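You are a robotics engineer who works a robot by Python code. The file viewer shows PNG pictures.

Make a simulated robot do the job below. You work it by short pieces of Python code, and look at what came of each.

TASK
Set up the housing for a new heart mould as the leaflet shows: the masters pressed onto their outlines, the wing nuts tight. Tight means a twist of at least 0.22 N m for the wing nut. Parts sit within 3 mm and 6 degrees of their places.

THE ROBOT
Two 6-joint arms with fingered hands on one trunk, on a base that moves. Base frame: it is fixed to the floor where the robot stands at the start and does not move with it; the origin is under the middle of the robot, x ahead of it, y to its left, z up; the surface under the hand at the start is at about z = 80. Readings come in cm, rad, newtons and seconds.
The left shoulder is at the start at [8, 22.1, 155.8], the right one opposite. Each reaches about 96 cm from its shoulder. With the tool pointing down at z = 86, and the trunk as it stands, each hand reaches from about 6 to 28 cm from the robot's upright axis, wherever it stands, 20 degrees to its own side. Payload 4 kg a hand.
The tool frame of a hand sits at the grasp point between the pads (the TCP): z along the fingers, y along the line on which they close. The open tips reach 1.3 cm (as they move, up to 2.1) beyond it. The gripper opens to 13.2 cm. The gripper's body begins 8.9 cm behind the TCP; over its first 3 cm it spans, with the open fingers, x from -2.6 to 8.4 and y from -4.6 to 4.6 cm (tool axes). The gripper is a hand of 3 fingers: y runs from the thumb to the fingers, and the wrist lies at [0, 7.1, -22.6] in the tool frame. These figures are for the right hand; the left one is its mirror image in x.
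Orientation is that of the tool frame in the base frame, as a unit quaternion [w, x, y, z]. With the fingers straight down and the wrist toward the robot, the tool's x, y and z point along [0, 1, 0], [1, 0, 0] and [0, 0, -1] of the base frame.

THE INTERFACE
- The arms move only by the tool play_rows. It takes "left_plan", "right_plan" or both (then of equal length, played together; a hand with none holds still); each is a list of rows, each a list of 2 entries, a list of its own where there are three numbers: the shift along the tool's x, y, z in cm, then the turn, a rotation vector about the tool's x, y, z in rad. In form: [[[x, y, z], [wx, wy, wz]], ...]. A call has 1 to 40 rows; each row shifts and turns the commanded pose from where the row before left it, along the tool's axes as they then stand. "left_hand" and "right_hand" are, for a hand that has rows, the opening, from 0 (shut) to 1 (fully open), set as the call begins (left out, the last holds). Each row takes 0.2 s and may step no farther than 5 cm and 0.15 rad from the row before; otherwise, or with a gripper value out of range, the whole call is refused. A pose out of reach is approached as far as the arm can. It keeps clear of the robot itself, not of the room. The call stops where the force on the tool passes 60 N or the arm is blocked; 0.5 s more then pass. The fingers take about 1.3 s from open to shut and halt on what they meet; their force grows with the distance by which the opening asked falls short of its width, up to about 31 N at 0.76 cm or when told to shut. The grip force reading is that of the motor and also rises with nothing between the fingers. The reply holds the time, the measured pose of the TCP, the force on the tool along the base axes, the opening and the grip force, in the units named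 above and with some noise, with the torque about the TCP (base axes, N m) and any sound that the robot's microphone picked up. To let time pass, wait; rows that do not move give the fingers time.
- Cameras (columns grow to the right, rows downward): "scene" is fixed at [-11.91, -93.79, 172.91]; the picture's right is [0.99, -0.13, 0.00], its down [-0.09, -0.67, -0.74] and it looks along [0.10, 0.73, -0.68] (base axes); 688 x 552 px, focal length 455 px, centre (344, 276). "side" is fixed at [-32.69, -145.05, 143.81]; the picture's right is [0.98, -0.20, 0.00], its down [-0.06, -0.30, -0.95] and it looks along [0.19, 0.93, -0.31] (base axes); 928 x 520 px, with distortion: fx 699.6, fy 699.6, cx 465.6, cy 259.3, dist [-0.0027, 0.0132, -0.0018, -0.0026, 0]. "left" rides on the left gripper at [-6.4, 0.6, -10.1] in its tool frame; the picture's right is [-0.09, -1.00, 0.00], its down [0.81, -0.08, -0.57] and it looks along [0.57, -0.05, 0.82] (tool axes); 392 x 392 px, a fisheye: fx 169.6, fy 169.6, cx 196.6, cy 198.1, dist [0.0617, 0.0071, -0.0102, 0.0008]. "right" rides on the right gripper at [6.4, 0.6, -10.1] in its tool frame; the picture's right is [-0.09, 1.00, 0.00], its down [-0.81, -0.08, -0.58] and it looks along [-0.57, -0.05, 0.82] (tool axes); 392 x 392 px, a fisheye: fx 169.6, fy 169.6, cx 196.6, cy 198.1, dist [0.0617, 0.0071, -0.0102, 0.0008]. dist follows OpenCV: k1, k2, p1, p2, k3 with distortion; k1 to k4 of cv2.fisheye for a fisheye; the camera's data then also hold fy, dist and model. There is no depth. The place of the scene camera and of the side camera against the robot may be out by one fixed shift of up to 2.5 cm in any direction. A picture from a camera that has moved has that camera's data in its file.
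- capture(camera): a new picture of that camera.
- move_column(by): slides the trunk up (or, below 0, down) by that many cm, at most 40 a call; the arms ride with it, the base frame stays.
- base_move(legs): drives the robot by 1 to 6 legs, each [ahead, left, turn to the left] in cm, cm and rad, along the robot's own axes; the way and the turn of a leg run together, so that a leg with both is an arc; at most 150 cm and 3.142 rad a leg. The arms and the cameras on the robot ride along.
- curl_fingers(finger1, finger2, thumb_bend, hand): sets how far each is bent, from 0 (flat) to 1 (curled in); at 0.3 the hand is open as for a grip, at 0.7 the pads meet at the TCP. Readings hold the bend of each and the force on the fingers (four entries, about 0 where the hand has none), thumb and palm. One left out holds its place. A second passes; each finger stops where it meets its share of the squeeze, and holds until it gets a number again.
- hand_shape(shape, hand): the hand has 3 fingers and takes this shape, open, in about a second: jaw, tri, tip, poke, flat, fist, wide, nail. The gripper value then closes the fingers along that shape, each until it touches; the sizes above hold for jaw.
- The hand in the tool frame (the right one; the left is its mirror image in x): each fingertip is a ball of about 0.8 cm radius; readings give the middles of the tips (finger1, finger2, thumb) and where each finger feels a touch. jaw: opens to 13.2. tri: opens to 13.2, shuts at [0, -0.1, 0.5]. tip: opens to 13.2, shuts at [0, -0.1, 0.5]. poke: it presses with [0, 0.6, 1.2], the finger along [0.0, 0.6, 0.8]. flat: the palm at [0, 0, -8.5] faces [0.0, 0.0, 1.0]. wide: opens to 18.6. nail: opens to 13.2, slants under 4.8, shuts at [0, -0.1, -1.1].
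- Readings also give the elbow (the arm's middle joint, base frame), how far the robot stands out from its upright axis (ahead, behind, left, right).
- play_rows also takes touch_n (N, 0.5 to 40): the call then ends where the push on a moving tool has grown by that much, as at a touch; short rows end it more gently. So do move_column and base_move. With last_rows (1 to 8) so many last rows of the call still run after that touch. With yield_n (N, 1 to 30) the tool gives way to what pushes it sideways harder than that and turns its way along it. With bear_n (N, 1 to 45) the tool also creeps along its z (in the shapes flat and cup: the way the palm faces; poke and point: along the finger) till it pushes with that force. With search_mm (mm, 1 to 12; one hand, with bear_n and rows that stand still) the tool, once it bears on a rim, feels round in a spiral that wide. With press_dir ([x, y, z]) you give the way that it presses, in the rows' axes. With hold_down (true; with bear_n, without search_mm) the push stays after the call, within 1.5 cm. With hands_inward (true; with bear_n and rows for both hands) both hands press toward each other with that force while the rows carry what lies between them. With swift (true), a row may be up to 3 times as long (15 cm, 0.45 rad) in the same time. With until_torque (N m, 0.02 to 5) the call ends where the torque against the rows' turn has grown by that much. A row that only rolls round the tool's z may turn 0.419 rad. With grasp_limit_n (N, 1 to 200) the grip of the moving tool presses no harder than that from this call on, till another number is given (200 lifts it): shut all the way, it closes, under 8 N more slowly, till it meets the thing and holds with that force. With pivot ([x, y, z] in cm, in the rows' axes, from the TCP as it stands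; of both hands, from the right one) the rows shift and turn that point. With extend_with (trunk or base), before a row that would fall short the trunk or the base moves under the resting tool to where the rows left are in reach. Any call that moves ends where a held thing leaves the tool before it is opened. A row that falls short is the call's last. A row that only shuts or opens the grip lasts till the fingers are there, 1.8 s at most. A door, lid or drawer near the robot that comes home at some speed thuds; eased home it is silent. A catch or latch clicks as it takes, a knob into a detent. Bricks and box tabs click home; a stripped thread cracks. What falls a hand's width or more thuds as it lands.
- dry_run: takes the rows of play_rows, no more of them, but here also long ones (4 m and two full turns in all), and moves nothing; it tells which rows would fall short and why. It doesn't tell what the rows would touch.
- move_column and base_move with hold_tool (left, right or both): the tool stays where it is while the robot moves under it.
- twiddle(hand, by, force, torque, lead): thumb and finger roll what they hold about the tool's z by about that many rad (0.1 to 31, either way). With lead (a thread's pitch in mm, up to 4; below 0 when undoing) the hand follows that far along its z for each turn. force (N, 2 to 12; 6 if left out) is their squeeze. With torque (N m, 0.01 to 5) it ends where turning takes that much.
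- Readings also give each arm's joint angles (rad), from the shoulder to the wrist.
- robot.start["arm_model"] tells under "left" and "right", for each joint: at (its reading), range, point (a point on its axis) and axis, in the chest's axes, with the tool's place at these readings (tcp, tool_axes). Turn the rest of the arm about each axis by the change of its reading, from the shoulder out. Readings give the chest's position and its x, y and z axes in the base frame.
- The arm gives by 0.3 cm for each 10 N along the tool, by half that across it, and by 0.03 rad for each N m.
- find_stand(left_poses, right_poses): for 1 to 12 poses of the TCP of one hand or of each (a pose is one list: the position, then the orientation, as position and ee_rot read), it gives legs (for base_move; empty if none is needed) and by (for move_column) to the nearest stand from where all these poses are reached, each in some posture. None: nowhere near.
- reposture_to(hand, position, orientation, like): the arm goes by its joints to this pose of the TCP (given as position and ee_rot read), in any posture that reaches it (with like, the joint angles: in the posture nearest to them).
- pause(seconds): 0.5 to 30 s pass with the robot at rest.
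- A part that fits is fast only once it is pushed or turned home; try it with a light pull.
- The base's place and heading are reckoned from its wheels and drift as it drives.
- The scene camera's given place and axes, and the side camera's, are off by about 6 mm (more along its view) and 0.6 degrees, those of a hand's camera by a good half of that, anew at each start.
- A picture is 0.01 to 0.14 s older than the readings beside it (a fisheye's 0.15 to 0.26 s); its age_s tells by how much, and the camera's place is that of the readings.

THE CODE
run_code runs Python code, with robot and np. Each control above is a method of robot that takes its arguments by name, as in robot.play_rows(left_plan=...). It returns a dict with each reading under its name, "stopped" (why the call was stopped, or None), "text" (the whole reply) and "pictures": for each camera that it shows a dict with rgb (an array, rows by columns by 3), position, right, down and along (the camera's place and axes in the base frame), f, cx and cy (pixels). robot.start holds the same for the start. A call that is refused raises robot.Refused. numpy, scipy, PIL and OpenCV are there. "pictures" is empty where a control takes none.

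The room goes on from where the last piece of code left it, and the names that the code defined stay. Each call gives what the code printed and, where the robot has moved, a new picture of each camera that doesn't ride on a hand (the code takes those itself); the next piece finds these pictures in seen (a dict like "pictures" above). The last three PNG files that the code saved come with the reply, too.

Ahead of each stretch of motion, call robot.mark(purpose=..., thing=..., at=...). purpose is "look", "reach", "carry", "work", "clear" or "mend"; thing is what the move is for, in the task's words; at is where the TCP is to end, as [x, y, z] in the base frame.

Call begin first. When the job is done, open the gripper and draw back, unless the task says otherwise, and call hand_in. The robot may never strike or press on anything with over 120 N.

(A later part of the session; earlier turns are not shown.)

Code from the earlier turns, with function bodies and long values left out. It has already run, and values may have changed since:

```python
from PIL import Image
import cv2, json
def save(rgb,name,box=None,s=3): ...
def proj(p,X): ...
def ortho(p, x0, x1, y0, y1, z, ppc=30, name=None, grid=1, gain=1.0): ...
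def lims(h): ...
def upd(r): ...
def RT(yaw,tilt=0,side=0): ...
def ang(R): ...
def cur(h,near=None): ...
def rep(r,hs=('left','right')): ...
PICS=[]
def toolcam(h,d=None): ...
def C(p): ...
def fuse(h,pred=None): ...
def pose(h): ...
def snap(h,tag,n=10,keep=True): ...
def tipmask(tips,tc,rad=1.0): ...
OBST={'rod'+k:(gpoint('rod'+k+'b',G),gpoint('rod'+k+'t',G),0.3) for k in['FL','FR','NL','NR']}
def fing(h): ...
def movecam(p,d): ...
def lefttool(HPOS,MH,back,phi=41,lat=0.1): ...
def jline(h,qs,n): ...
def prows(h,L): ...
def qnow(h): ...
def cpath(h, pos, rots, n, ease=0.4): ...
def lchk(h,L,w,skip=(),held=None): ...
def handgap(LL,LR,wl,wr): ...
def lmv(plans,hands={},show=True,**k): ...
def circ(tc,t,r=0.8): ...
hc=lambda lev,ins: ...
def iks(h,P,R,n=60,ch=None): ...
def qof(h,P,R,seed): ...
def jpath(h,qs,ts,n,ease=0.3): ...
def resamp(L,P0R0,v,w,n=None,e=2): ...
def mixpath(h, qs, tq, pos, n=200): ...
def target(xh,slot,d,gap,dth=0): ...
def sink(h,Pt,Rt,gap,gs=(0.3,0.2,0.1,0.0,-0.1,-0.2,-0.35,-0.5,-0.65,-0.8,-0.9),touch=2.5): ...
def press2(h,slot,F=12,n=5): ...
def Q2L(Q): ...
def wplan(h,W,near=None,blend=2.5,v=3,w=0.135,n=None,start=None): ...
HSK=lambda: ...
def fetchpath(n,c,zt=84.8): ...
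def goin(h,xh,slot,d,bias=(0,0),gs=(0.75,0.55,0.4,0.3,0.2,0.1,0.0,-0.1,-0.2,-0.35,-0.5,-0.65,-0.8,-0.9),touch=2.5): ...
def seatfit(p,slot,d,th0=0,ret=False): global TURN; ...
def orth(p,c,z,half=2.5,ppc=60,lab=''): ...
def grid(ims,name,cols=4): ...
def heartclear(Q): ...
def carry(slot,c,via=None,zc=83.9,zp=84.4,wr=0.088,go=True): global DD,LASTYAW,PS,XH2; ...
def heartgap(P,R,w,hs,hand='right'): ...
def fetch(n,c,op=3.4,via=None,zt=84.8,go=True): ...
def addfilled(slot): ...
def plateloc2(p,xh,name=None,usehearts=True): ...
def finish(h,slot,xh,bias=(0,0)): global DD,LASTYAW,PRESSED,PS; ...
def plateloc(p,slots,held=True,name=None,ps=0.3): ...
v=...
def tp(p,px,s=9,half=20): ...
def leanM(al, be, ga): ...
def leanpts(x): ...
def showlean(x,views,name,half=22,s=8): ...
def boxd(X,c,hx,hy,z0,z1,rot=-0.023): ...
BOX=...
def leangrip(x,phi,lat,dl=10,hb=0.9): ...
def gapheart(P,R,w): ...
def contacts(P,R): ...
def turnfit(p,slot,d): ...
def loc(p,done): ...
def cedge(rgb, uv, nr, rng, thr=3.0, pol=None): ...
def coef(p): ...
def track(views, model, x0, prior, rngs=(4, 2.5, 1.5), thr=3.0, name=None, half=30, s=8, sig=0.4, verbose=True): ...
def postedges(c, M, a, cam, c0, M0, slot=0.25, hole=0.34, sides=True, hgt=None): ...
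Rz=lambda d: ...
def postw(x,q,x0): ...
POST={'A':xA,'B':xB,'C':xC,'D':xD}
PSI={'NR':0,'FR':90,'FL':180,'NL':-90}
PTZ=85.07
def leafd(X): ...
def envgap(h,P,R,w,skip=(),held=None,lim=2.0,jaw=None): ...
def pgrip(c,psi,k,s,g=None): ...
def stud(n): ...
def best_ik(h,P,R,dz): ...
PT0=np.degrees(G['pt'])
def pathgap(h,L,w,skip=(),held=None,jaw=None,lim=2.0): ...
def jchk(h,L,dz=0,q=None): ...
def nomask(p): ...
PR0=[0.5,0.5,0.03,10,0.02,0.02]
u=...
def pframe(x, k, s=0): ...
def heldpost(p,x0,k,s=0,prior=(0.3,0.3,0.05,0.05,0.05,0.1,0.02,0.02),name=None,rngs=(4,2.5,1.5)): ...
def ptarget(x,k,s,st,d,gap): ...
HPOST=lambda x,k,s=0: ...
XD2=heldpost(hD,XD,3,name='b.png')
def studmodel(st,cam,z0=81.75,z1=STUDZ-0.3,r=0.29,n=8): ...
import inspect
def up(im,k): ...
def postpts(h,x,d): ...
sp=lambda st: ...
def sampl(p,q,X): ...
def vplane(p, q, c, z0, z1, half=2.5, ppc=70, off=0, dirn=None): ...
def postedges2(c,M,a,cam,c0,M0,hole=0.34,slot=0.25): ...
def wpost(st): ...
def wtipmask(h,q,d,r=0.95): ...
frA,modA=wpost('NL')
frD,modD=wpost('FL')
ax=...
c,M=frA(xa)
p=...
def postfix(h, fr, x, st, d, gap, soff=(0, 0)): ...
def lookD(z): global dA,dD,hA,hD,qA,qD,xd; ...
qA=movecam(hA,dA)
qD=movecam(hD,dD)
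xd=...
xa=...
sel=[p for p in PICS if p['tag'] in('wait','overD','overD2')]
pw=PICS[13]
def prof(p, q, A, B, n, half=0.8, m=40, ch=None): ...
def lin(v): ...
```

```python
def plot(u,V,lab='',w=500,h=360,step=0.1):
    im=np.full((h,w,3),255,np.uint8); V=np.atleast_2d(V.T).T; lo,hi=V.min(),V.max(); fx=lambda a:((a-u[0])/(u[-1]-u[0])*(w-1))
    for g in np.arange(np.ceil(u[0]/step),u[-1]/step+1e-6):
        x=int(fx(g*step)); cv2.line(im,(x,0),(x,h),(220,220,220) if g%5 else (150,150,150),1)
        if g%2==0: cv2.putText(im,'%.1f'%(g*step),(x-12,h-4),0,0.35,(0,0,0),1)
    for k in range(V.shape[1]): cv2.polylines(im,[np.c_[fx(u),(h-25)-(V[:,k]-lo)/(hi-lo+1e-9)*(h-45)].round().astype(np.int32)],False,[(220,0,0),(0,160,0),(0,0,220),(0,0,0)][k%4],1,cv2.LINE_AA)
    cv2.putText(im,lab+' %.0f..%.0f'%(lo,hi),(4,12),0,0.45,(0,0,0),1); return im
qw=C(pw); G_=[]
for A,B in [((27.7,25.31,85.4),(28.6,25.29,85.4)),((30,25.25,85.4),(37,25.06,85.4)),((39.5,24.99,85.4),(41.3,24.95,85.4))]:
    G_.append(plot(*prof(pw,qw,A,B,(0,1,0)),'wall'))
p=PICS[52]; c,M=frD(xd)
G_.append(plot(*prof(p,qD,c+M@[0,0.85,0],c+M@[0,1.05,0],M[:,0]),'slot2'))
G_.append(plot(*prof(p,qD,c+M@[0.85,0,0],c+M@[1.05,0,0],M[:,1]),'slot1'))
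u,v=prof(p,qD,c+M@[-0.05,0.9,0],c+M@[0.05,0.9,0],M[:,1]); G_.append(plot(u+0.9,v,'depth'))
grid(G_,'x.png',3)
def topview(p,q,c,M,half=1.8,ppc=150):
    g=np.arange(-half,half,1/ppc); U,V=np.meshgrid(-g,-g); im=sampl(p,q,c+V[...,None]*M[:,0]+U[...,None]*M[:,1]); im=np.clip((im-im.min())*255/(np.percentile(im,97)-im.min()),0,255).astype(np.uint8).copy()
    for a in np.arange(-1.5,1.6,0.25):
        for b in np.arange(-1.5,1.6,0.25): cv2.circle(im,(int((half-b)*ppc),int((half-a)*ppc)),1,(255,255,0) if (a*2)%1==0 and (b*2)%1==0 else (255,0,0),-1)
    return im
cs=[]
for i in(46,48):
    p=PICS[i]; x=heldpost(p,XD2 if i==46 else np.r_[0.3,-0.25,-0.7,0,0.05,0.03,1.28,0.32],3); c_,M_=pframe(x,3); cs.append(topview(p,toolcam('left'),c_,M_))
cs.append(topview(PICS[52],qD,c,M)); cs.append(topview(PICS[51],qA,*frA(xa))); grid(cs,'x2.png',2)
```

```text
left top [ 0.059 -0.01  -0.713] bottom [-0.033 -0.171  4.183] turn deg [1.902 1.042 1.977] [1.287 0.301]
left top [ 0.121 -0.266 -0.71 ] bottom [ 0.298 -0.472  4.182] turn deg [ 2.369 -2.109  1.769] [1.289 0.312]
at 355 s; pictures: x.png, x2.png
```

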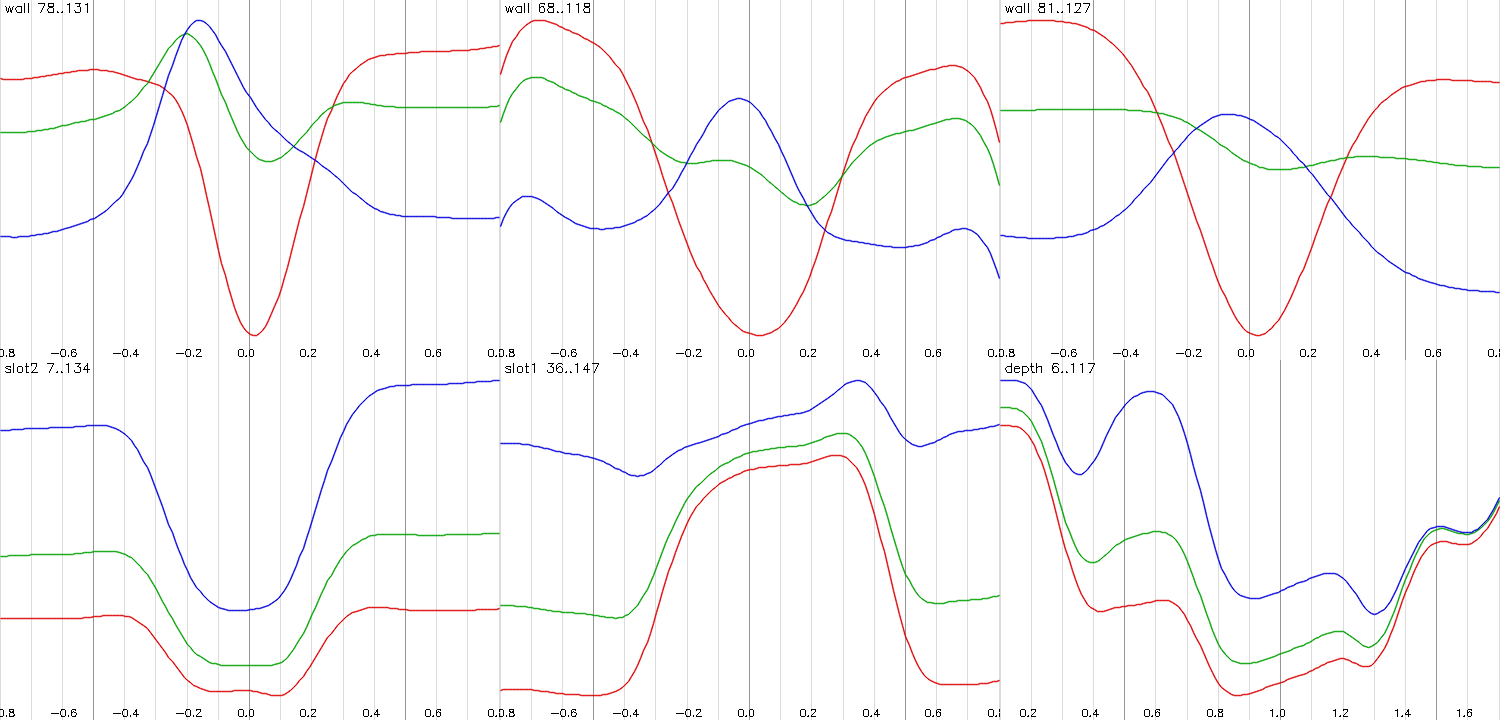

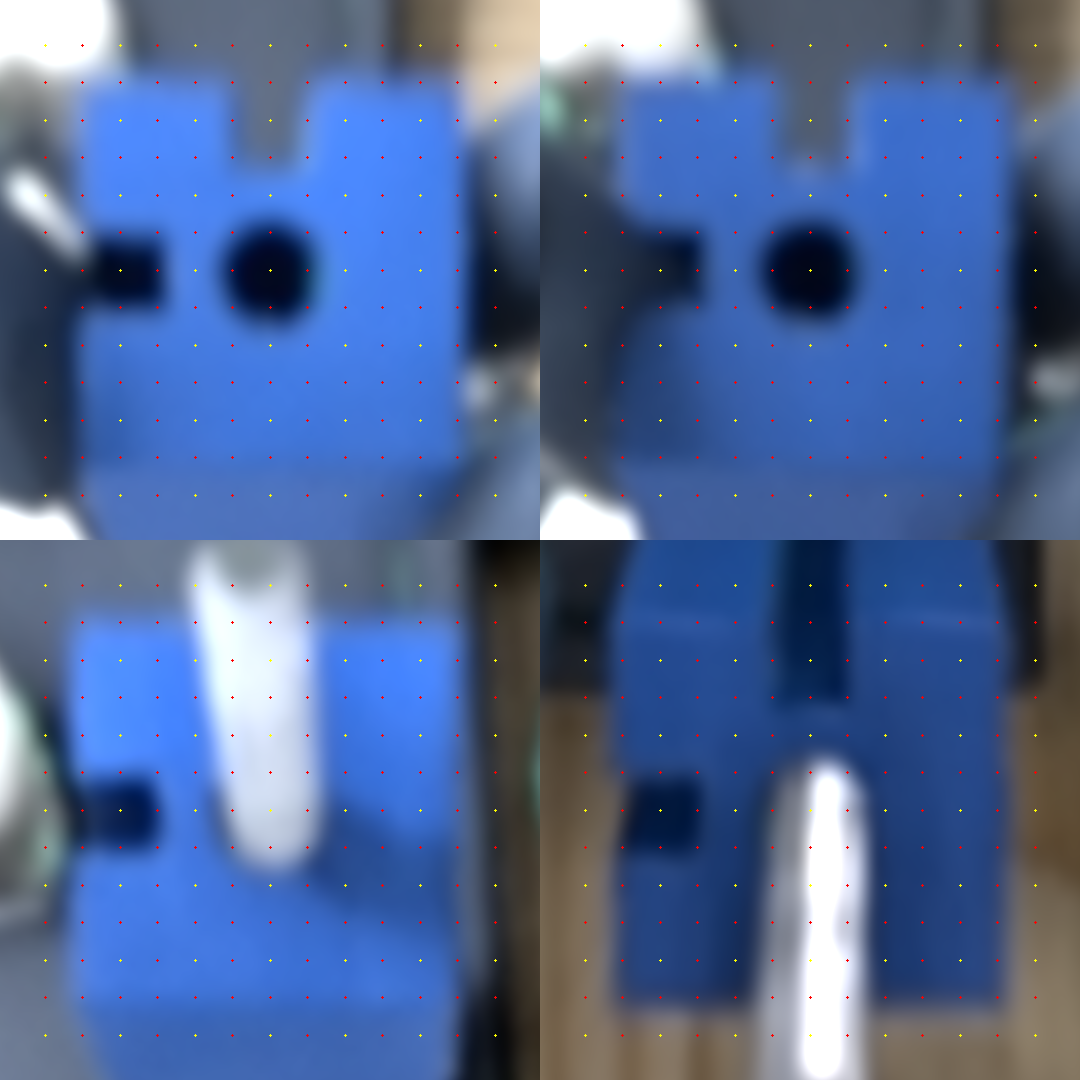

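```python
print(POST, lims('right').T, BOX.keys(), OBST.keys())
def pg(c,psi,k,s,t=0,g=None):
    R=RT(psi+90*k,t,s); g=1.0+1.2*abs(np.sin(np.radians(s))) if g is None else g
    return np.array(c)-[0,0,g]-R[:,2]*0.5,R
for st in('NR','FR'):
  for k in(0,1):
    for t in(0,8):
      row=[]
      for s in(-30,-20,-10,0,10,20,30):
        m=[best_ik('right',*pg(np.r_[stud(st),z],PSI[st]+PT0,k,s,t),0)[0] for z in(94.6,86.55)]; row.append('%5.2f/%5.2f'%tuple(m))
      print(st,k,t,' '.join(row))
```

```text
{'A': array([  54.167,  -11.827,   85.032, -125.705,    1.283,    0.316]), 'B': array([ 71.621, -17.226,  85.078, -11.87 ,   1.283,   0.304]), 'C': array([ 70.47 , -23.894,  85.11 ,  16.108,   1.28 ,   0.281]), 'D': array([47.944, 16.986, 84.952, 19.151,  1.275,  0.256])} [[-1.867 -1.152  0.035 -2.862 -2.007 -3.002]
 [ 1.867  2.164  2.566  2.862  2.007  3.002]] dict_keys(['plate', 'tray', 'tab', 'frN', 'frF', 'frL', 'frR', 'rails', 'pB', 'pC']) dict_keys(['rodFL', 'rodFR', 'rodNL', 'rodNR', 'rack', 'hFM', 'hFR', 'hFL', 'hML', 'hMM', 'hMR', 'hNR', 'hNL', 'hNM'])
NR 0 0 -0.27/-0.00 -0.24/ 0.01 -0.21/ 0.03 -0.17/ 0.05 -0.14/ 0.08 -0.12/ 0.10 -0.11/ 0.10
NR 0 8 -0.19/ 0.07 -0.15/ 0.10 -0.10/ 0.13 -0.06/ 0.17 -0.01/ 0.21  0.01/ 0.22  0.00/ 0.21
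NR 1 0  0.13/ 0.30  0.10/ 0.29  0.05/ 0.25 -0.02/ 0.19 -0.08/ 0.14 -0.14/ 0.09 -0.18/ 0.08
NR 1 8  0.27/ 0.44  0.24/ 0.43  0.18/ 0.38  0.09/ 0.30  0.01/ 0.23 -0.06/ 0.17 -0.11/ 0.14
FR 0 0  0.41/ 0.58  0.33/ 0.52  0.24/ 0.44  0.15/ 0.38  0.10/ 0.35  0.07/-9.00  0.11/-9.00
FR 0 8  0.51/ 0.70  0.42/ 0.62  0.31/ 0.53  0.22/ 0.44  0.15/ 0.40  0.11/ 0.43  0.12/-9.00
FR 1 0 -0.12/ 0.09  0.09/ 0.00  0.27/ 0.31  0.39/ 0.51  0.47/ 0.64  0.53/ 0.73  0.57/ 0.81
FR 1 8 -0.03/-0.07  0.11/ 0.03  0.22/ 0.23  0.30/ 0.38  0.36/ 0.49  0.40/ 0.57  0.44/ 0.65
at 355 s; pictures: none, as the robot has not moved
```

```python
for nm in('B','C'):
  c=np.r_[POST[nm][:2],PTZ]; psi=POST[nm][3] if len(POST[nm])>3 else POST[nm][2]
  for k in(0,1):
    for t in(0,8):
      for s in(-30,-20,-10,0,10,20,30):
        P,R=pg(c,psi,k,s,t); ms=[best_ik('right',P,R,dz)[0] for dz in(-10,-15,-20,-25)]
        if max(ms)>0.05: print(nm,k,t,s,ms,envgap('right',P,R,4.2,skip=('p'+nm,),jaw=True,lim=1.5))
```

```text
B 0 8 30 [-9, -9, -9, 0.12] {'wall': -3.4, 'frF': 1.5, 'frL': 1.5}
B 1 0 -30 [0.44, 0.61, 0.49, 0.39] {'leaflet': -1.9, 'pC': 0.4}
B 1 0 -20 [-9, 0.56, 0.42, 0.31] {'leaflet': -4.0, 'pC': 0.3}
B 1 0 -10 [-9, -9, 0.39, 0.25] {'wall': 0.8, 'leaflet': -4.8, 'pC': 0.3}
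B 1 0 0 [-9, -9, -9, 0.27] {'wall': -3.1, 'leaflet': -4.0, 'pC': 0.3}
B 1 8 -30 [0.65, 0.65, 0.53, 0.42] {'leaflet': -0.4, 'pC': -0.1}
B 1 8 -20 [0.44, 0.58, 0.45, 0.33] {'leaflet': -1.5, 'pC': -0.1}
B 1 8 -10 [-9, 0.52, 0.4, 0.27] {'leaflet': -1.7, 'pC': -0.1}
B 1 8 0 [-9, -9, 0.36, 0.26] {'wall': -2.4, 'leaflet': -0.8, 'pC': -0.2}
C 1 0 -30 [0.95, 1.03, 0.91, 0.8] {'pB': 0.8}
C 1 0 -20 [0.83, 0.89, 0.76, 0.65] {'pB': 0.6}
C 1 0 -10 [0.6, 0.78, 0.65, 0.54] {'pB': 0.5}
C 1 0 0 [-9, 0.57, 0.58, 0.46] {'wall': 0.9, 'pB': 0.4}
C 1 0 10 [-9, -9, 0.25, 0.44] {'wall': -2.4, 'pB': 0.0}
C 1 8 -30 [0.95, 1.02, 0.89, 0.76] {'pB': 1.3}
C 1 8 -20 [0.82, 0.88, 0.75, 0.62] {'pB': 1.2}
C 1 8 -10 [0.57, 0.78, 0.64, 0.52] {'pB': 1.1}
C 1 8 0 [-9, 0.53, 0.59, 0.45] {'wall': 0.4, 'pB': 0.9}
C 1 8 10 [-9, -9, -9, 0.46] {'wall': -3.3, 'pB': 0.6}
at 355 s; pictures: none, as the robot has not moved
```

```python
print(BOX['pB'],OBST['rack'])
BOX['pNL']=(np.r_[stud('NL'),84.1],)+tuple(BOX['pB'][1:]) if False else None; BOX.pop('pNL')
cB=np.r_[POST['B'][:2],PTZ]
for t in(8,12,16):
  for s in(-25,-30,-35,-40):
    P,R=pg(cB,POST['B'][3],1,s,t); print(t,s,[best_ik('right',P,R,dz)[0] for dz in(-3,-6,-10)],envgap('right',P,R,4.2,skip=('pB','pC'),jaw=True,lim=3),[best_ik('right',*pg(np.r_[stud('NR'),z],PSI['NR']+PT0,1,s,t),0)[0] for z in(94.6,86.55)])
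```

```text
(array([ 71.621, -17.226]), 1.3, 1.3, 80, 85.1, np.float64(-0.2071771521151687)) (array([32., 27., 82.]), array([38., 27., 82.]), 5.5)
8 -25 [-9, -9, 0.58] {'table': 2.2, 'wall': 1.9, 'leaflet': -1.0} [0.26, 0.44]
8 -30 [-9, -9, 0.65] {'table': 2.1, 'wall': 2.0, 'leaflet': -0.4} [0.27, 0.44]
8 -35 [-9, -9, 0.7] {'table': 2.0, 'wall': 2.0, 'leaflet': 0.1} [0.26, 0.44]
8 -40 [-9, -9, 0.72] {'table': 1.9, 'wall': 2.1, 'leaflet': 0.7, 'frF': 2.8} [0.25, 0.42]
12 -25 [-9, -9, 0.65] {'table': 2.0, 'wall': 2.0, 'leaflet': 0.2} [0.33, 0.52]
12 -30 [-9, 0.26, 0.72] {'table': 1.9, 'wall': 2.0, 'leaflet': 0.6} [0.34, 0.52]
12 -35 [-9, 0.38, 0.76] {'table': 1.8, 'wall': 2.1, 'leaflet': 1.0, 'frF': 2.8} [0.34, 0.51]
12 -40 [-9, 0.4, 0.78] {'table': 1.7, 'wall': 2.1, 'leaflet': 1.4, 'frF': 2.5, 'frL': 3.0, 'rails': 3.0} [0.32, 0.49]
16 -25 [-9, 0.22, 0.71] {'table': 1.8, 'wall': 2.0, 'leaflet': 1.6} [0.42, 0.61]
16 -30 [-9, 0.43, 0.77] {'table': 1.7, 'wall': 2.0, 'leaflet': 1.8, 'frF': 2.9} [0.43, 0.61]
16 -35 [-9, 0.49, 0.81] {'table': 1.6, 'wall': 2.1, 'leaflet': 2.0, 'frF': 2.5} [0.42, 0.6]
16 -40 [-9, 0.51, 0.82] {'table': 1.5, 'wall': 2.2, 'leaflet': 2.2, 'frF': 2.1, 'frL': 2.8, 'rails': 2.7} [0.4, 0.57]
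at 355 s; pictures: none, as the robot has not moved
```

```python
for st in('NL','FL'): BOX['p'+st]=(stud(st),1.3,1.3,81.6,86.55,np.radians(PT0))
cC=np.r_[POST['C'][:2],PTZ]; SC,TC=-12,6
PgC,RgC=pg(cC,POST['C'][3],1,SC,TC); print(PgC,ang(RgC),envgap('right',PgC,RgC,4.2,skip=('pC',),jaw=True,lim=2.5),[best_ik('right',PgC,RgC,dz)[0] for dz in(-8,-10,-12)])
DZ=-10; hovC=PgC-RgC[:,2]*4.0
c0=cur('right',180); aC=ang(RgC)
Q=wplan('right',[np.r_[c0[:2],92.5,c0[3:]],np.r_[40,-8,96,160,3,-3],np.r_[hovC+[0,0,-DZ],aC]],blend=3,v=4)
LR=Q2L(Q); n=len(LR); jchk('right',LR); print(pathgap('right',LR[1:],4.3,jaw=True))
P,R=pose('left'); c=cur('left'); R1=RT(88.66,c[4],c[5]); Pc=P+[-0.12,0,0]
LL=[(Pc-[0,0.35,0],R1),(Pc-[0,0.65,0],R1),(Pc-[0,0.85,0],R1),(Pc-[0,0.98,0],R1)]; LL+=[LL[-1]]*(n-4)
print(handgap(LL,LR,9,4.3).min())
```

```text
[ 70.384 -23.972  84.307] [106.108   6.    -12.   ] {'frF': 2.3, 'pB': 1.0} [0.48, 0.65, 0.77]
right n 16 bad [] margins [0.799 0.935 0.744 2.226 0.778 0.842] end [-0.015  0.527  0.947 -0.569 -1.185 -1.611] dq 0.15
{}
2.625326060269617
at 355 s; pictures: none, as the robot has not moved
```

```python
robot.mark(purpose='reach',thing='corner post',at=PgC.tolist())
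r=lmv({'left':LL,'right':LR},{'right':4.2/13.2}); fing('left')
def postturn(h,st,x0=None,name='x2.png',tag='pt'):
    p=snap(h,tag); d=plateloc2(p,None); q=movecam(p,d); fr,mod=wpost(st)
    x=track([(p,q,tipmask(p['tips'],toolcam(h),0.95))],mod,[0,0,86.55,0,0,0,1.29,0.33,0.245] if x0 is None else x0,[0.1,0.1,0.05,0.003,0.003,0.1,0.02,0.02,0.03],rngs=(3,2,1.5,1.2),name=name,half=45,s=8)
    print(st,x[:3],np.degrees(x[3:6])); return x,d,p,q
xd,dD,hD,qD=postturn('left','FL'); grid([topview(hD,qD,*frD(xd))],'x.png',1)
```

```text
t=360.1 stopped=None
 left [47.008  6.545 85.852 88.835  1.389 -3.927] F=[ 0.1 -0.9 -0.5] T=[-0.01  0.    0.  ] w=4.41 gf=0.0
 right [ 69.908 -24.086  98.259 106.568   5.918 -12.203] F=[-0.5  0.3  0.5] T=[ 0.03 -0.01 -0.01] w=4.16 gf=0.1
 ff [0.0, 0.0, 0.0, 0.1, 0.1, 0.0] tips [[-1.16, 2.86, 0.55], [1.14, 3.02, 0.5], [0.06, -3.08, 0.37]] [] []
hand offset [-0.016 -0.013 -0.064] [ 0.005 -0.001 -0.006] [21, 41, 47, 38, 49, 45] med 0.07
fit [-0.106 -0.074 86.577  0.    -0.042 -0.06   1.299  0.299  0.245] n [67] med px 0.16 in 0.87
FL [-0.106 -0.074 86.577] [ 0.007 -2.378 -3.435]
at 360 s; pictures: scene, side, x2.png, x.png
```

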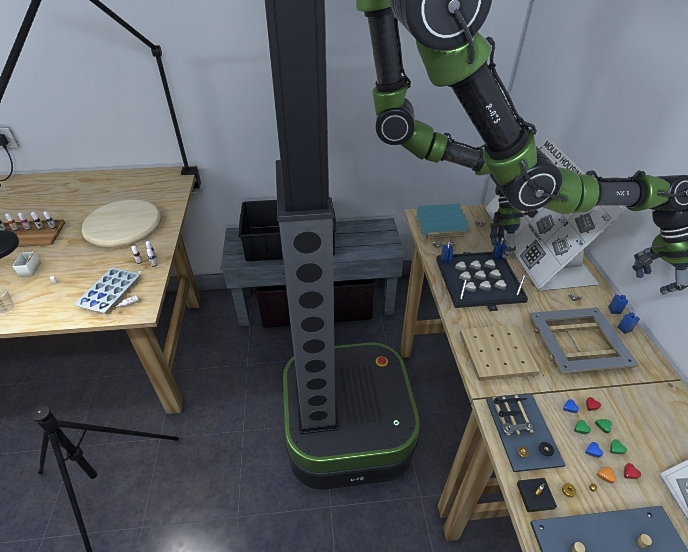

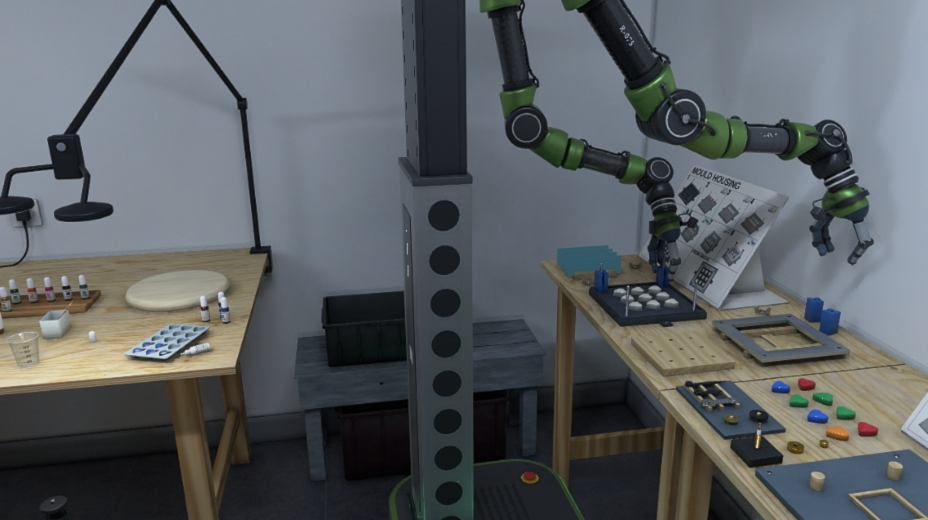

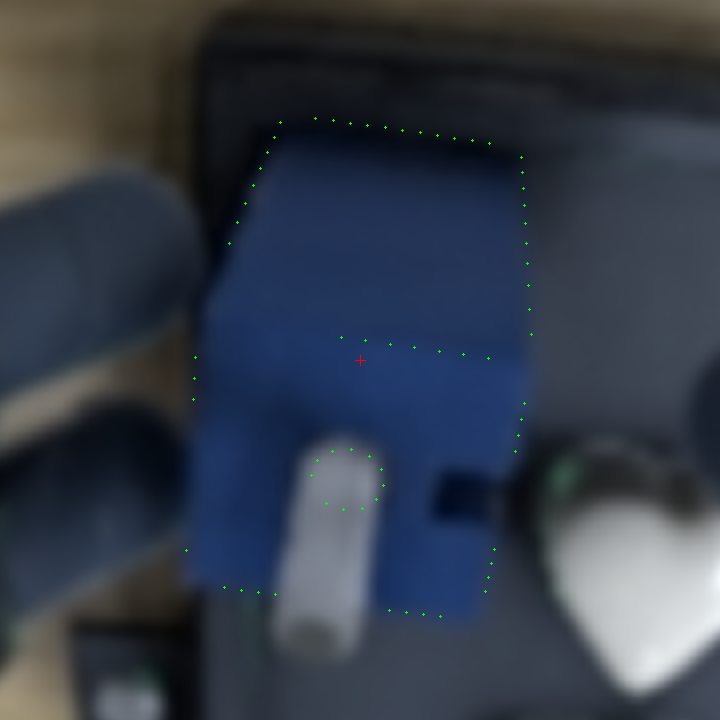

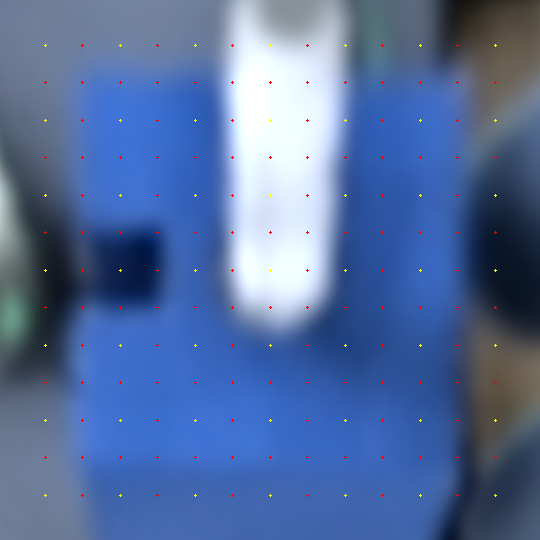

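```python
def spost(st):
    def fr(x): return np.r_[stud(st)+x[:2],x[2]],Rz(PSI[st]+PT0+x[3])
    def mod(x,q,x0):
        c,M=fr(x); c0,M0=fr(x0); X,T=postedges2(c,M,x[4],q['position'],c0,M0,hole=0.34,slot=x[5]); X0,T0=postedges2(c0,M0,x0[4],q['position'],c0,M0,hole=0.34,slot=x0[5])
        k=(X0[:,2]>c0[2]-4.3)&(np.linalg.norm(X0[:,:2]-c0[:2],axis=1)>0.6); return X[k],T[k]
    return fr,mod
def studmask(st,q,r=0.42):
    Z=np.array([np.r_[stud(st),z] for z in np.linspace(86.5,88.9,12)]); U=proj(q,Z); rr=170*r/np.linalg.norm(Z-q['position'],axis=1)+1
    return lambda e:bool((np.linalg.norm(U-e,axis=1)>rr).all())
def postturn(h,st,psi0=0,name='x2.png',tag='pt',p=None,d=None):
    p=snap(h,tag) if p is None else p; d=plateloc2(p,None) if d is None else d; q=movecam(p,d); fr,mod=spost(st); m1=tipmask(p['tips'],toolcam(h),0.95); m2=studmask(st,q)
    x=track([(p,q,lambda e:m1(e) and m2(e))],mod,[0,0,86.55,psi0,1.29,0.245],[0.2,0.2,0.05,6,0.02,0.02],rngs=(3,2,1.5,1.2),name=name,half=45,s=8)
    return x,d,p,q
x,_,_,_=postturn('left','FL',-3,p=hD,d=dD)
robot.mark(purpose='mend',thing='corner post',at=[47.0,6.25,85.85])
P,R=pose('left'); r=lmv({'left':[(P-[0,0.15,0],R),(P-[0,0.28,0],R),(P-[0,0.28,0],R),(P-[0,0.28,0],R)]}); fing('left')
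x,dD,hD,qD=postturn('left','FL',-1); grid([topview(hD,qD,*spost('FL')[0](x))],'x.png',1)
```

```text
fit [-0.125 -0.084 86.552 -3.454  1.289  0.245] n [42] med px 0.27 in 0.86
t=360.9 stopped=None
 left [47.077  6.326 85.857 88.89   1.39  -3.928] F=[ 0.5  1.5 -0.3] T=[ 0.   -0.01  0.  ] w=4.43 gf=0.1
 ff [0.2, 0.5, 0.1, 0.0, 0.0, 0.0] tips [[-1.18, 2.98, 0.5], [1.14, 3.02, 0.5], [0.06, -3.08, 0.37]] ['left_touch: [-, [1.17, 2.34, 0.47], -]'] []
hand offset [-0.053 -0.028 -0.021] [ 0.007  0.003 -0.006] [18, 43, 47, 38, 48, 45] med 0.06
fit [-0.057 -0.099 86.551 -0.444  1.29   0.245] n [36] med px 0.3 in 0.75
at 361 s; pictures: scene, side, x2.png, x.png
```

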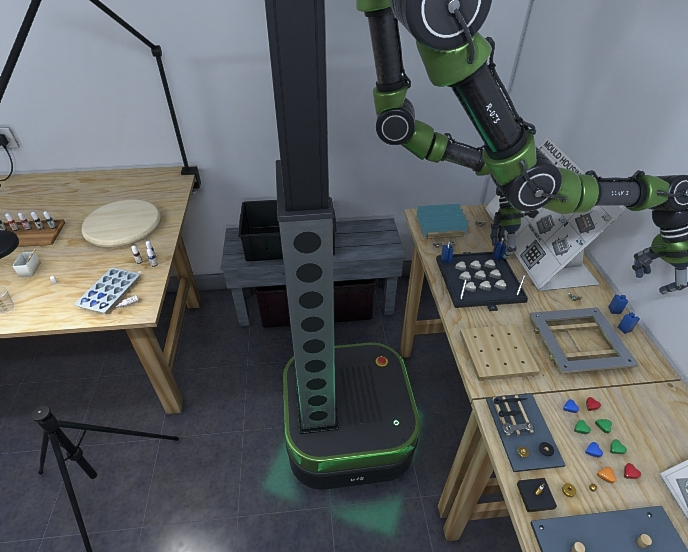

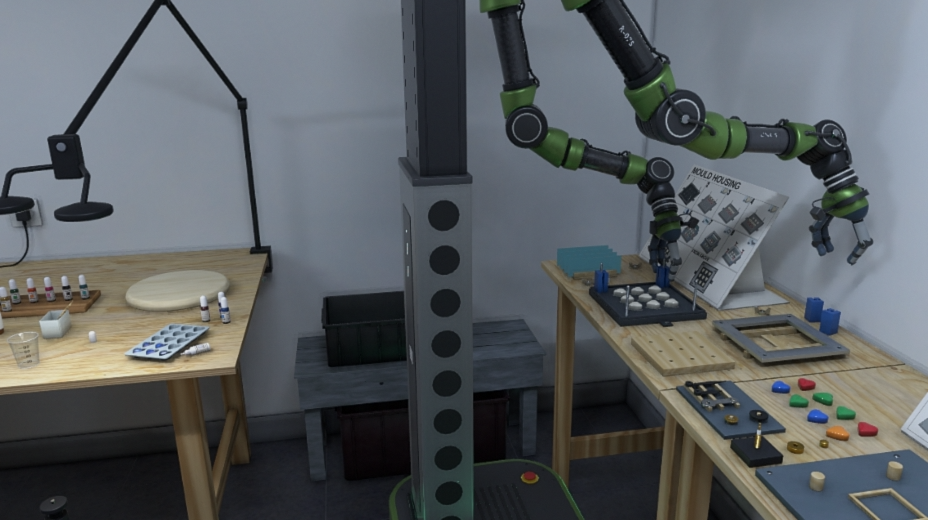

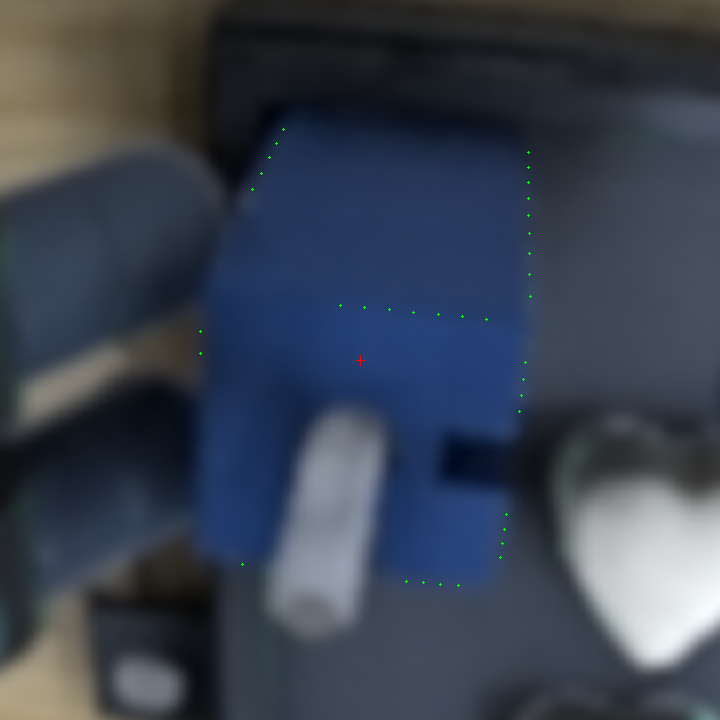

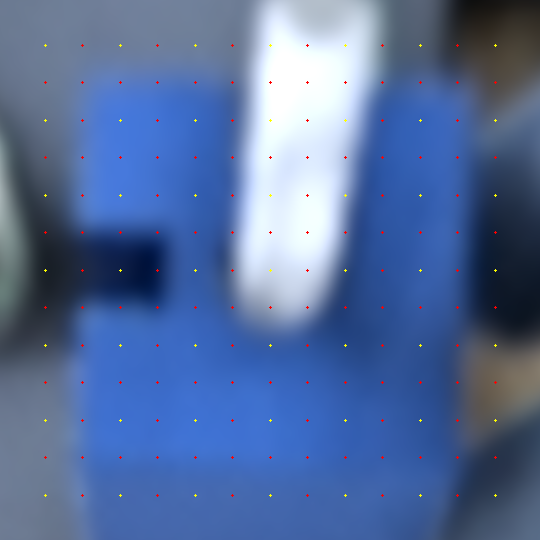

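```python
mid=lambda a,b:(stud(a)+stud(b))/2
WALLS={'L':mid('NL','FL'),'R':mid('NR','FR'),'N':mid('NL','NR'),'F':mid('FL','FR')}; print(WALLS)
for h in('left','right'):
  for nm,c in list(WALLS.items())+[('r1',np.array([34.9,21.9])),('r4',np.array([34.9,31.5]))]:
    for yaw in((0,180) if nm in'NF' else (90,-90)):
        o=[best_ik(h,np.r_[c,z],RT(yaw+PT0),0) for z in(94,91.5,86.3)]
        print(h,nm,yaw,[x[0] for x in o],o[1][1], envgap(h,np.r_[c,86.3],RT(yaw+PT0),1.5,jaw=True,skip=('rack',),lim=3))
for yaw in(90,-90): print(yaw,[best_ik('left',np.array([34.9,21.9,z]),RT(yaw),0)[0] for z in(97,100,102)])
```

```text
{'L': array([38.792,  7.501]), 'R': array([38.409, -8.892]), 'N': array([30.404, -0.504]), 'F': array([46.797, -0.887])}
left L 90 [0.58, 0.63, 0.75] [-0.237 -0.155  1.645  0.696 -1.374  1.685] {'plate': 2.9, 'hML': 2.4}
left L -90 [0.08, 0.14, 0.27] [-0.616 -0.004  1.491 -0.59  -1.87  -1.046] {'plate': 2.9, 'hML': 2.6}
left R 90 [0.84, 0.9, 1.03] [-0.664  0.031  1.451  0.617 -1.105  2.036] {'plate': 2.9, 'hMR': 2.6}
left R -90 [0.0, 0.08, 0.26] [-0.9    0.323  1.069 -0.452 -1.93  -0.738] {'plate': 2.9, 'hMR': 2.4}
left N 0 [-0.1, -0.03, 0.11] [-0.658 -0.012  1.499  0.444 -2.042  0.725] {'plate': 2.9, 'hNM': 2.6}
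left N 180 [0.73, 0.81, 0.89] [-0.973 -0.278  1.753 -0.62  -1.11  -2.014] {'plate': 2.9, 'hNM': 2.4}
left F 0 [-0.05, 0.04, 0.28] [-0.467  0.423  0.915  0.306 -1.972  0.471] {'plate': 2.9, 'hFM': 2.4}
left F 180 [0.6, 0.64, 0.74] [-0.624  0.039  1.442 -0.466 -0.933 -2.366] {'plate': 2.9, 'hFM': 2.6}
left r1 90 [0.27, 0.33, 0.45] [ 0.252 -0.257  1.735  0.671 -1.677  1.301] {}
left r1 -90 [0.3, 0.35, 0.47] [-0.264 -0.264  1.741 -0.676 -1.654 -1.328] {}
left r4 90 [0.08, 0.14, 0.27] [ 0.55  -0.158  1.648  0.597 -1.863  1.064] {}
left r4 -90 [0.53, 0.58, 0.7] [ 0.09  -0.285  1.758 -0.701 -1.425 -1.597] {}
right L 90 [-0.02, 0.06, 0.24] [-0.876  0.303  1.1   -0.443 -1.95  -0.722] {'plate': 2.9, 'hML': 2.4}
right L -90 [0.85, 0.91, 1.04] [-0.641  0.008  1.479  0.607 -1.096  2.061] {'plate': 2.9, 'hML': 2.6}
right R 90 [0.06, 0.12, 0.26] [-0.593 -0.028  1.519 -0.583 -1.888 -1.028] {'plate': 2.9, 'hMR': 2.6}
right R -90 [0.59, 0.64, 0.76] [-0.206 -0.185  1.675  0.694 -1.364  1.698] {'plate': 2.9, 'hMR': 2.4}
right N 0 [-0.09, -0.03, 0.12] [-0.636 -0.035  1.526  0.458 -2.035  0.752] {'plate': 2.9, 'hNM': 2.6}
right N 180 [0.72, 0.8, 0.9] [-0.968 -0.291  1.766 -0.632 -1.136 -1.976] {'plate': 2.9, 'hNM': 2.4}
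right F 0 [-0.07, 0.02, 0.24] [-0.435  0.385  0.976  0.318 -1.99   0.494] {'plate': 2.9, 'hFM': 2.4}
right F 180 [0.62, 0.66, 0.76] [-0.6    0.015  1.472 -0.478 -0.949 -2.344] {'plate': 2.9, 'hFM': 2.6}
right r1 90 [0.15, -9, -9] None {}
right r1 -90 [0.61, 0.66, 0.79] [-0.951  0.228  1.206  0.486 -0.89   2.342] {}
right r4 90 [-9, -9, -9] None {}
right r4 -90 [0.57, 0.64, -9] [-1.055  0.521  0.757  0.491 -0.705  2.366] {}
90 [0.22, 0.16, 0.11]
-90 [0.22, 0.15, 0.1]
at 361 s; pictures: none, as the robot has not moved
```

```python
c=cur('left')
Q=wplan('left',[np.r_[c[0],c[1]+0.9,c[2]+0.3,c[3:]],np.r_[c[0],c[1]+0.95,92,c[3:]],np.r_[34.9,21.75,99.5,88.5,5,0]],blend=2.5,v=3.5)
LL=Q2L(Q); jchk('left',LL); print(pathgap('left',LL[2:],4.4,jaw=True),Q[:4])
robot.mark(purpose='clear',thing='corner post',at=[34.9,21.75,99.5])
r=lmv({'left':LL})
robot.mark(purpose='reach',thing='corner post',at=PgC.tolist())
r=upd(robot.move_column(by=-10)); fuse('left'); fuse('right'); rep(r)
pC=snap('right','overC'); pL=snap('left','overW')
Image.fromarray(np.hstack([up(pC['rgb'],2),up(pL['rgb'],2)])).save('hov.png')
print(PR0)
xC=track([(pC,C(pC),tipmask(pC['tips'],toolcam('right'),0.95))],postw,POST['C'],PR0,name='x.png',half=45)
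xB=track([(pC,C(pC),tipmask(pC['tips'],toolcam('right'),0.95))],postw,POST['B'],PR0,name='x2.png',half=45)
```

```text
left n 9 bad [] margins [1.65  0.864 0.556 2.167 0.194 1.363] end [ 0.176 -0.288  2.009  0.617 -1.813  1.494] dq 0.13
{} [[47.077  7.176 87.099 88.89   1.39  -3.928]
 [47.051  7.292 90.139 88.889  1.398 -3.919]
 [45.828  8.761 92.752 88.85   1.76  -3.525]
 [43.808 11.162 94.014 88.786  2.359 -2.873]]
t=363.4 stopped=None
 left [34.929 21.691 99.472 88.469  4.967 -0.08 ] F=[0.4 0.  0.6] T=[ 0.03  0.01 -0.03] w=4.40 gf=0.1
t=365.2 stopped=None
 left [34.872 21.6   89.511 88.475  4.869 -0.095] F=[0.  0.6 0.3] T=[ 0.01 -0.01 -0.01] w=4.40 gf=0.1
 right [ 69.854 -23.957  88.195 106.592   5.889 -12.21 ] F=[ 0.9  0.5 -0.6] T=[ 0.01  0.   -0.02] w=4.16 gf=0.1
[0.5, 0.5, 0.03, 10, 0.02, 0.02]
fit [ 70.412 -23.925  85.013  15.674   1.283   0.315] n [81] med px 0.11 in 0.98
fit [ 71.512 -17.279  85.083 -11.457   1.272   0.304] n [20] med px 0.09 in 0.95
at 365 s; pictures: scene, side, hov.png, x.png, x2.png
```

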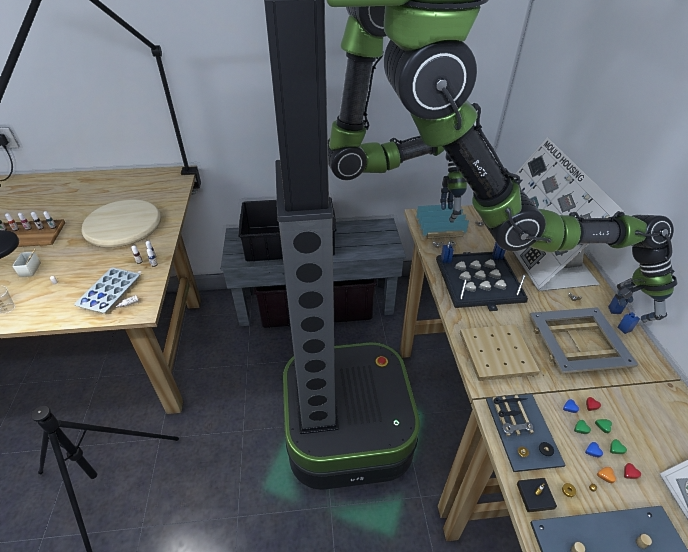

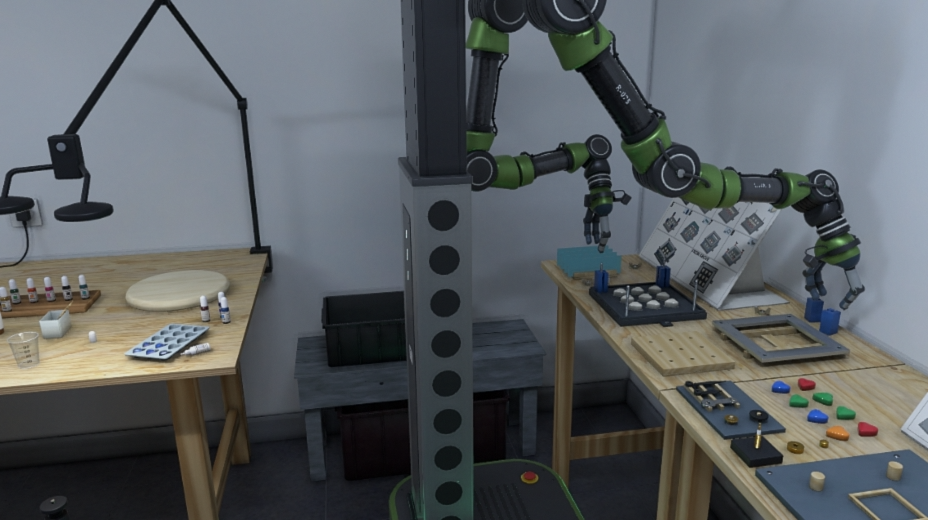

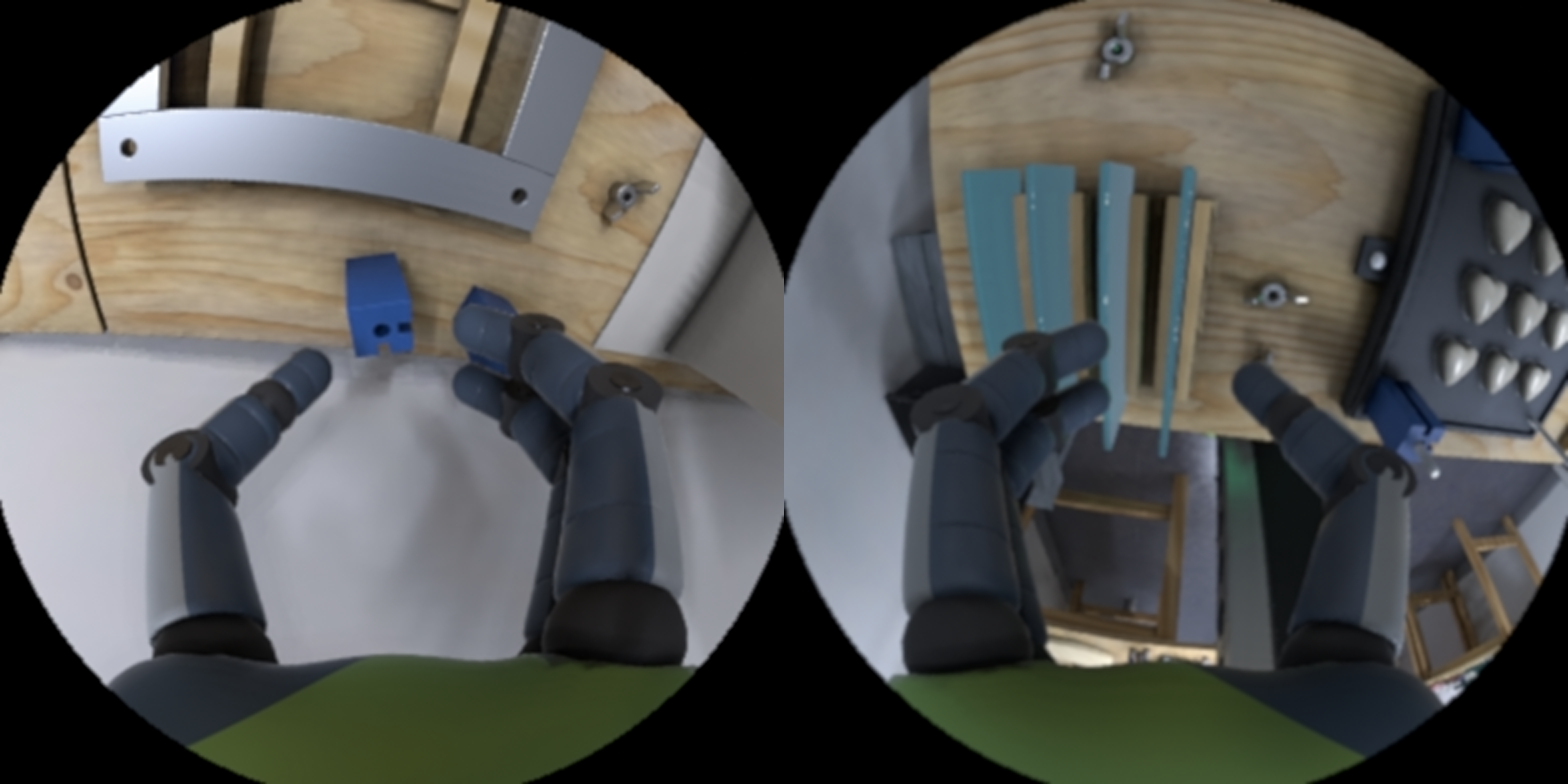

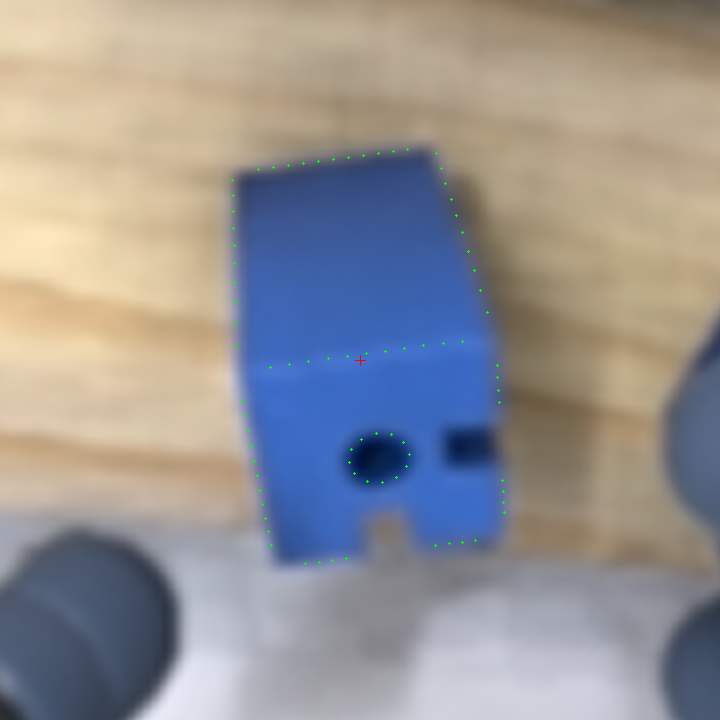

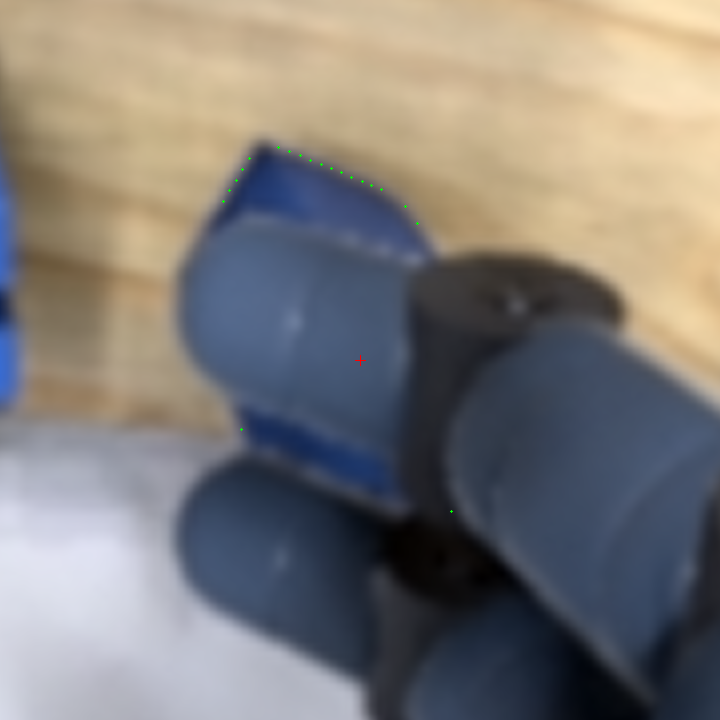

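```python
PgC,RgC=pg(xC[:3],xC[3],1,SC,TC,g=1.15); print(PgC,envgap('right',PgC,RgC,4.2,skip=('pC',),jaw=True,lim=2.5))
L=cpath('right',[(1,PgC)],[(1,RgC)],4)+[(PgC,RgC)]; jchk('right',L)
r=lmv({'right':L})
pC2=snap('right','atC',keep=False); xC2=track([(pC2,C(pC2),tipmask(pC2['tips'],toolcam('right'),0.95))],postw,xC,PR0,name='x.png',half=45)
P,R=pose('right'); print('post top in tool',R.T@(xC2[:3]-P),'wanted',RgC.T@(xC[:3]-PgC))
```

```text
[ 70.325 -24.002  84.35 ] {'frF': 2.3, 'pB': 1.0}
right n 5 bad [] margins [1.844 1.565 0.678 2.246 0.842 1.411] end [-0.024  0.599  0.713 -0.616 -1.061 -1.496] dq 0.07
t=366.6 stopped=None
 right [ 70.309 -24.014  84.387 105.644   5.94  -11.979] F=[-0.6 -0.1  0.8] T=[-0.02 -0.02  0.01] w=4.16 gf=0.0
fit [ 70.434 -24.032  85.043  16.003   1.287   0.323] n [81] med px 0.13 in 0.99
post top in tool [-0.249  0.017 -0.619] wanted [-0.238  0.12  -0.619]
at 367 s; pictures: scene, side, x.png
```

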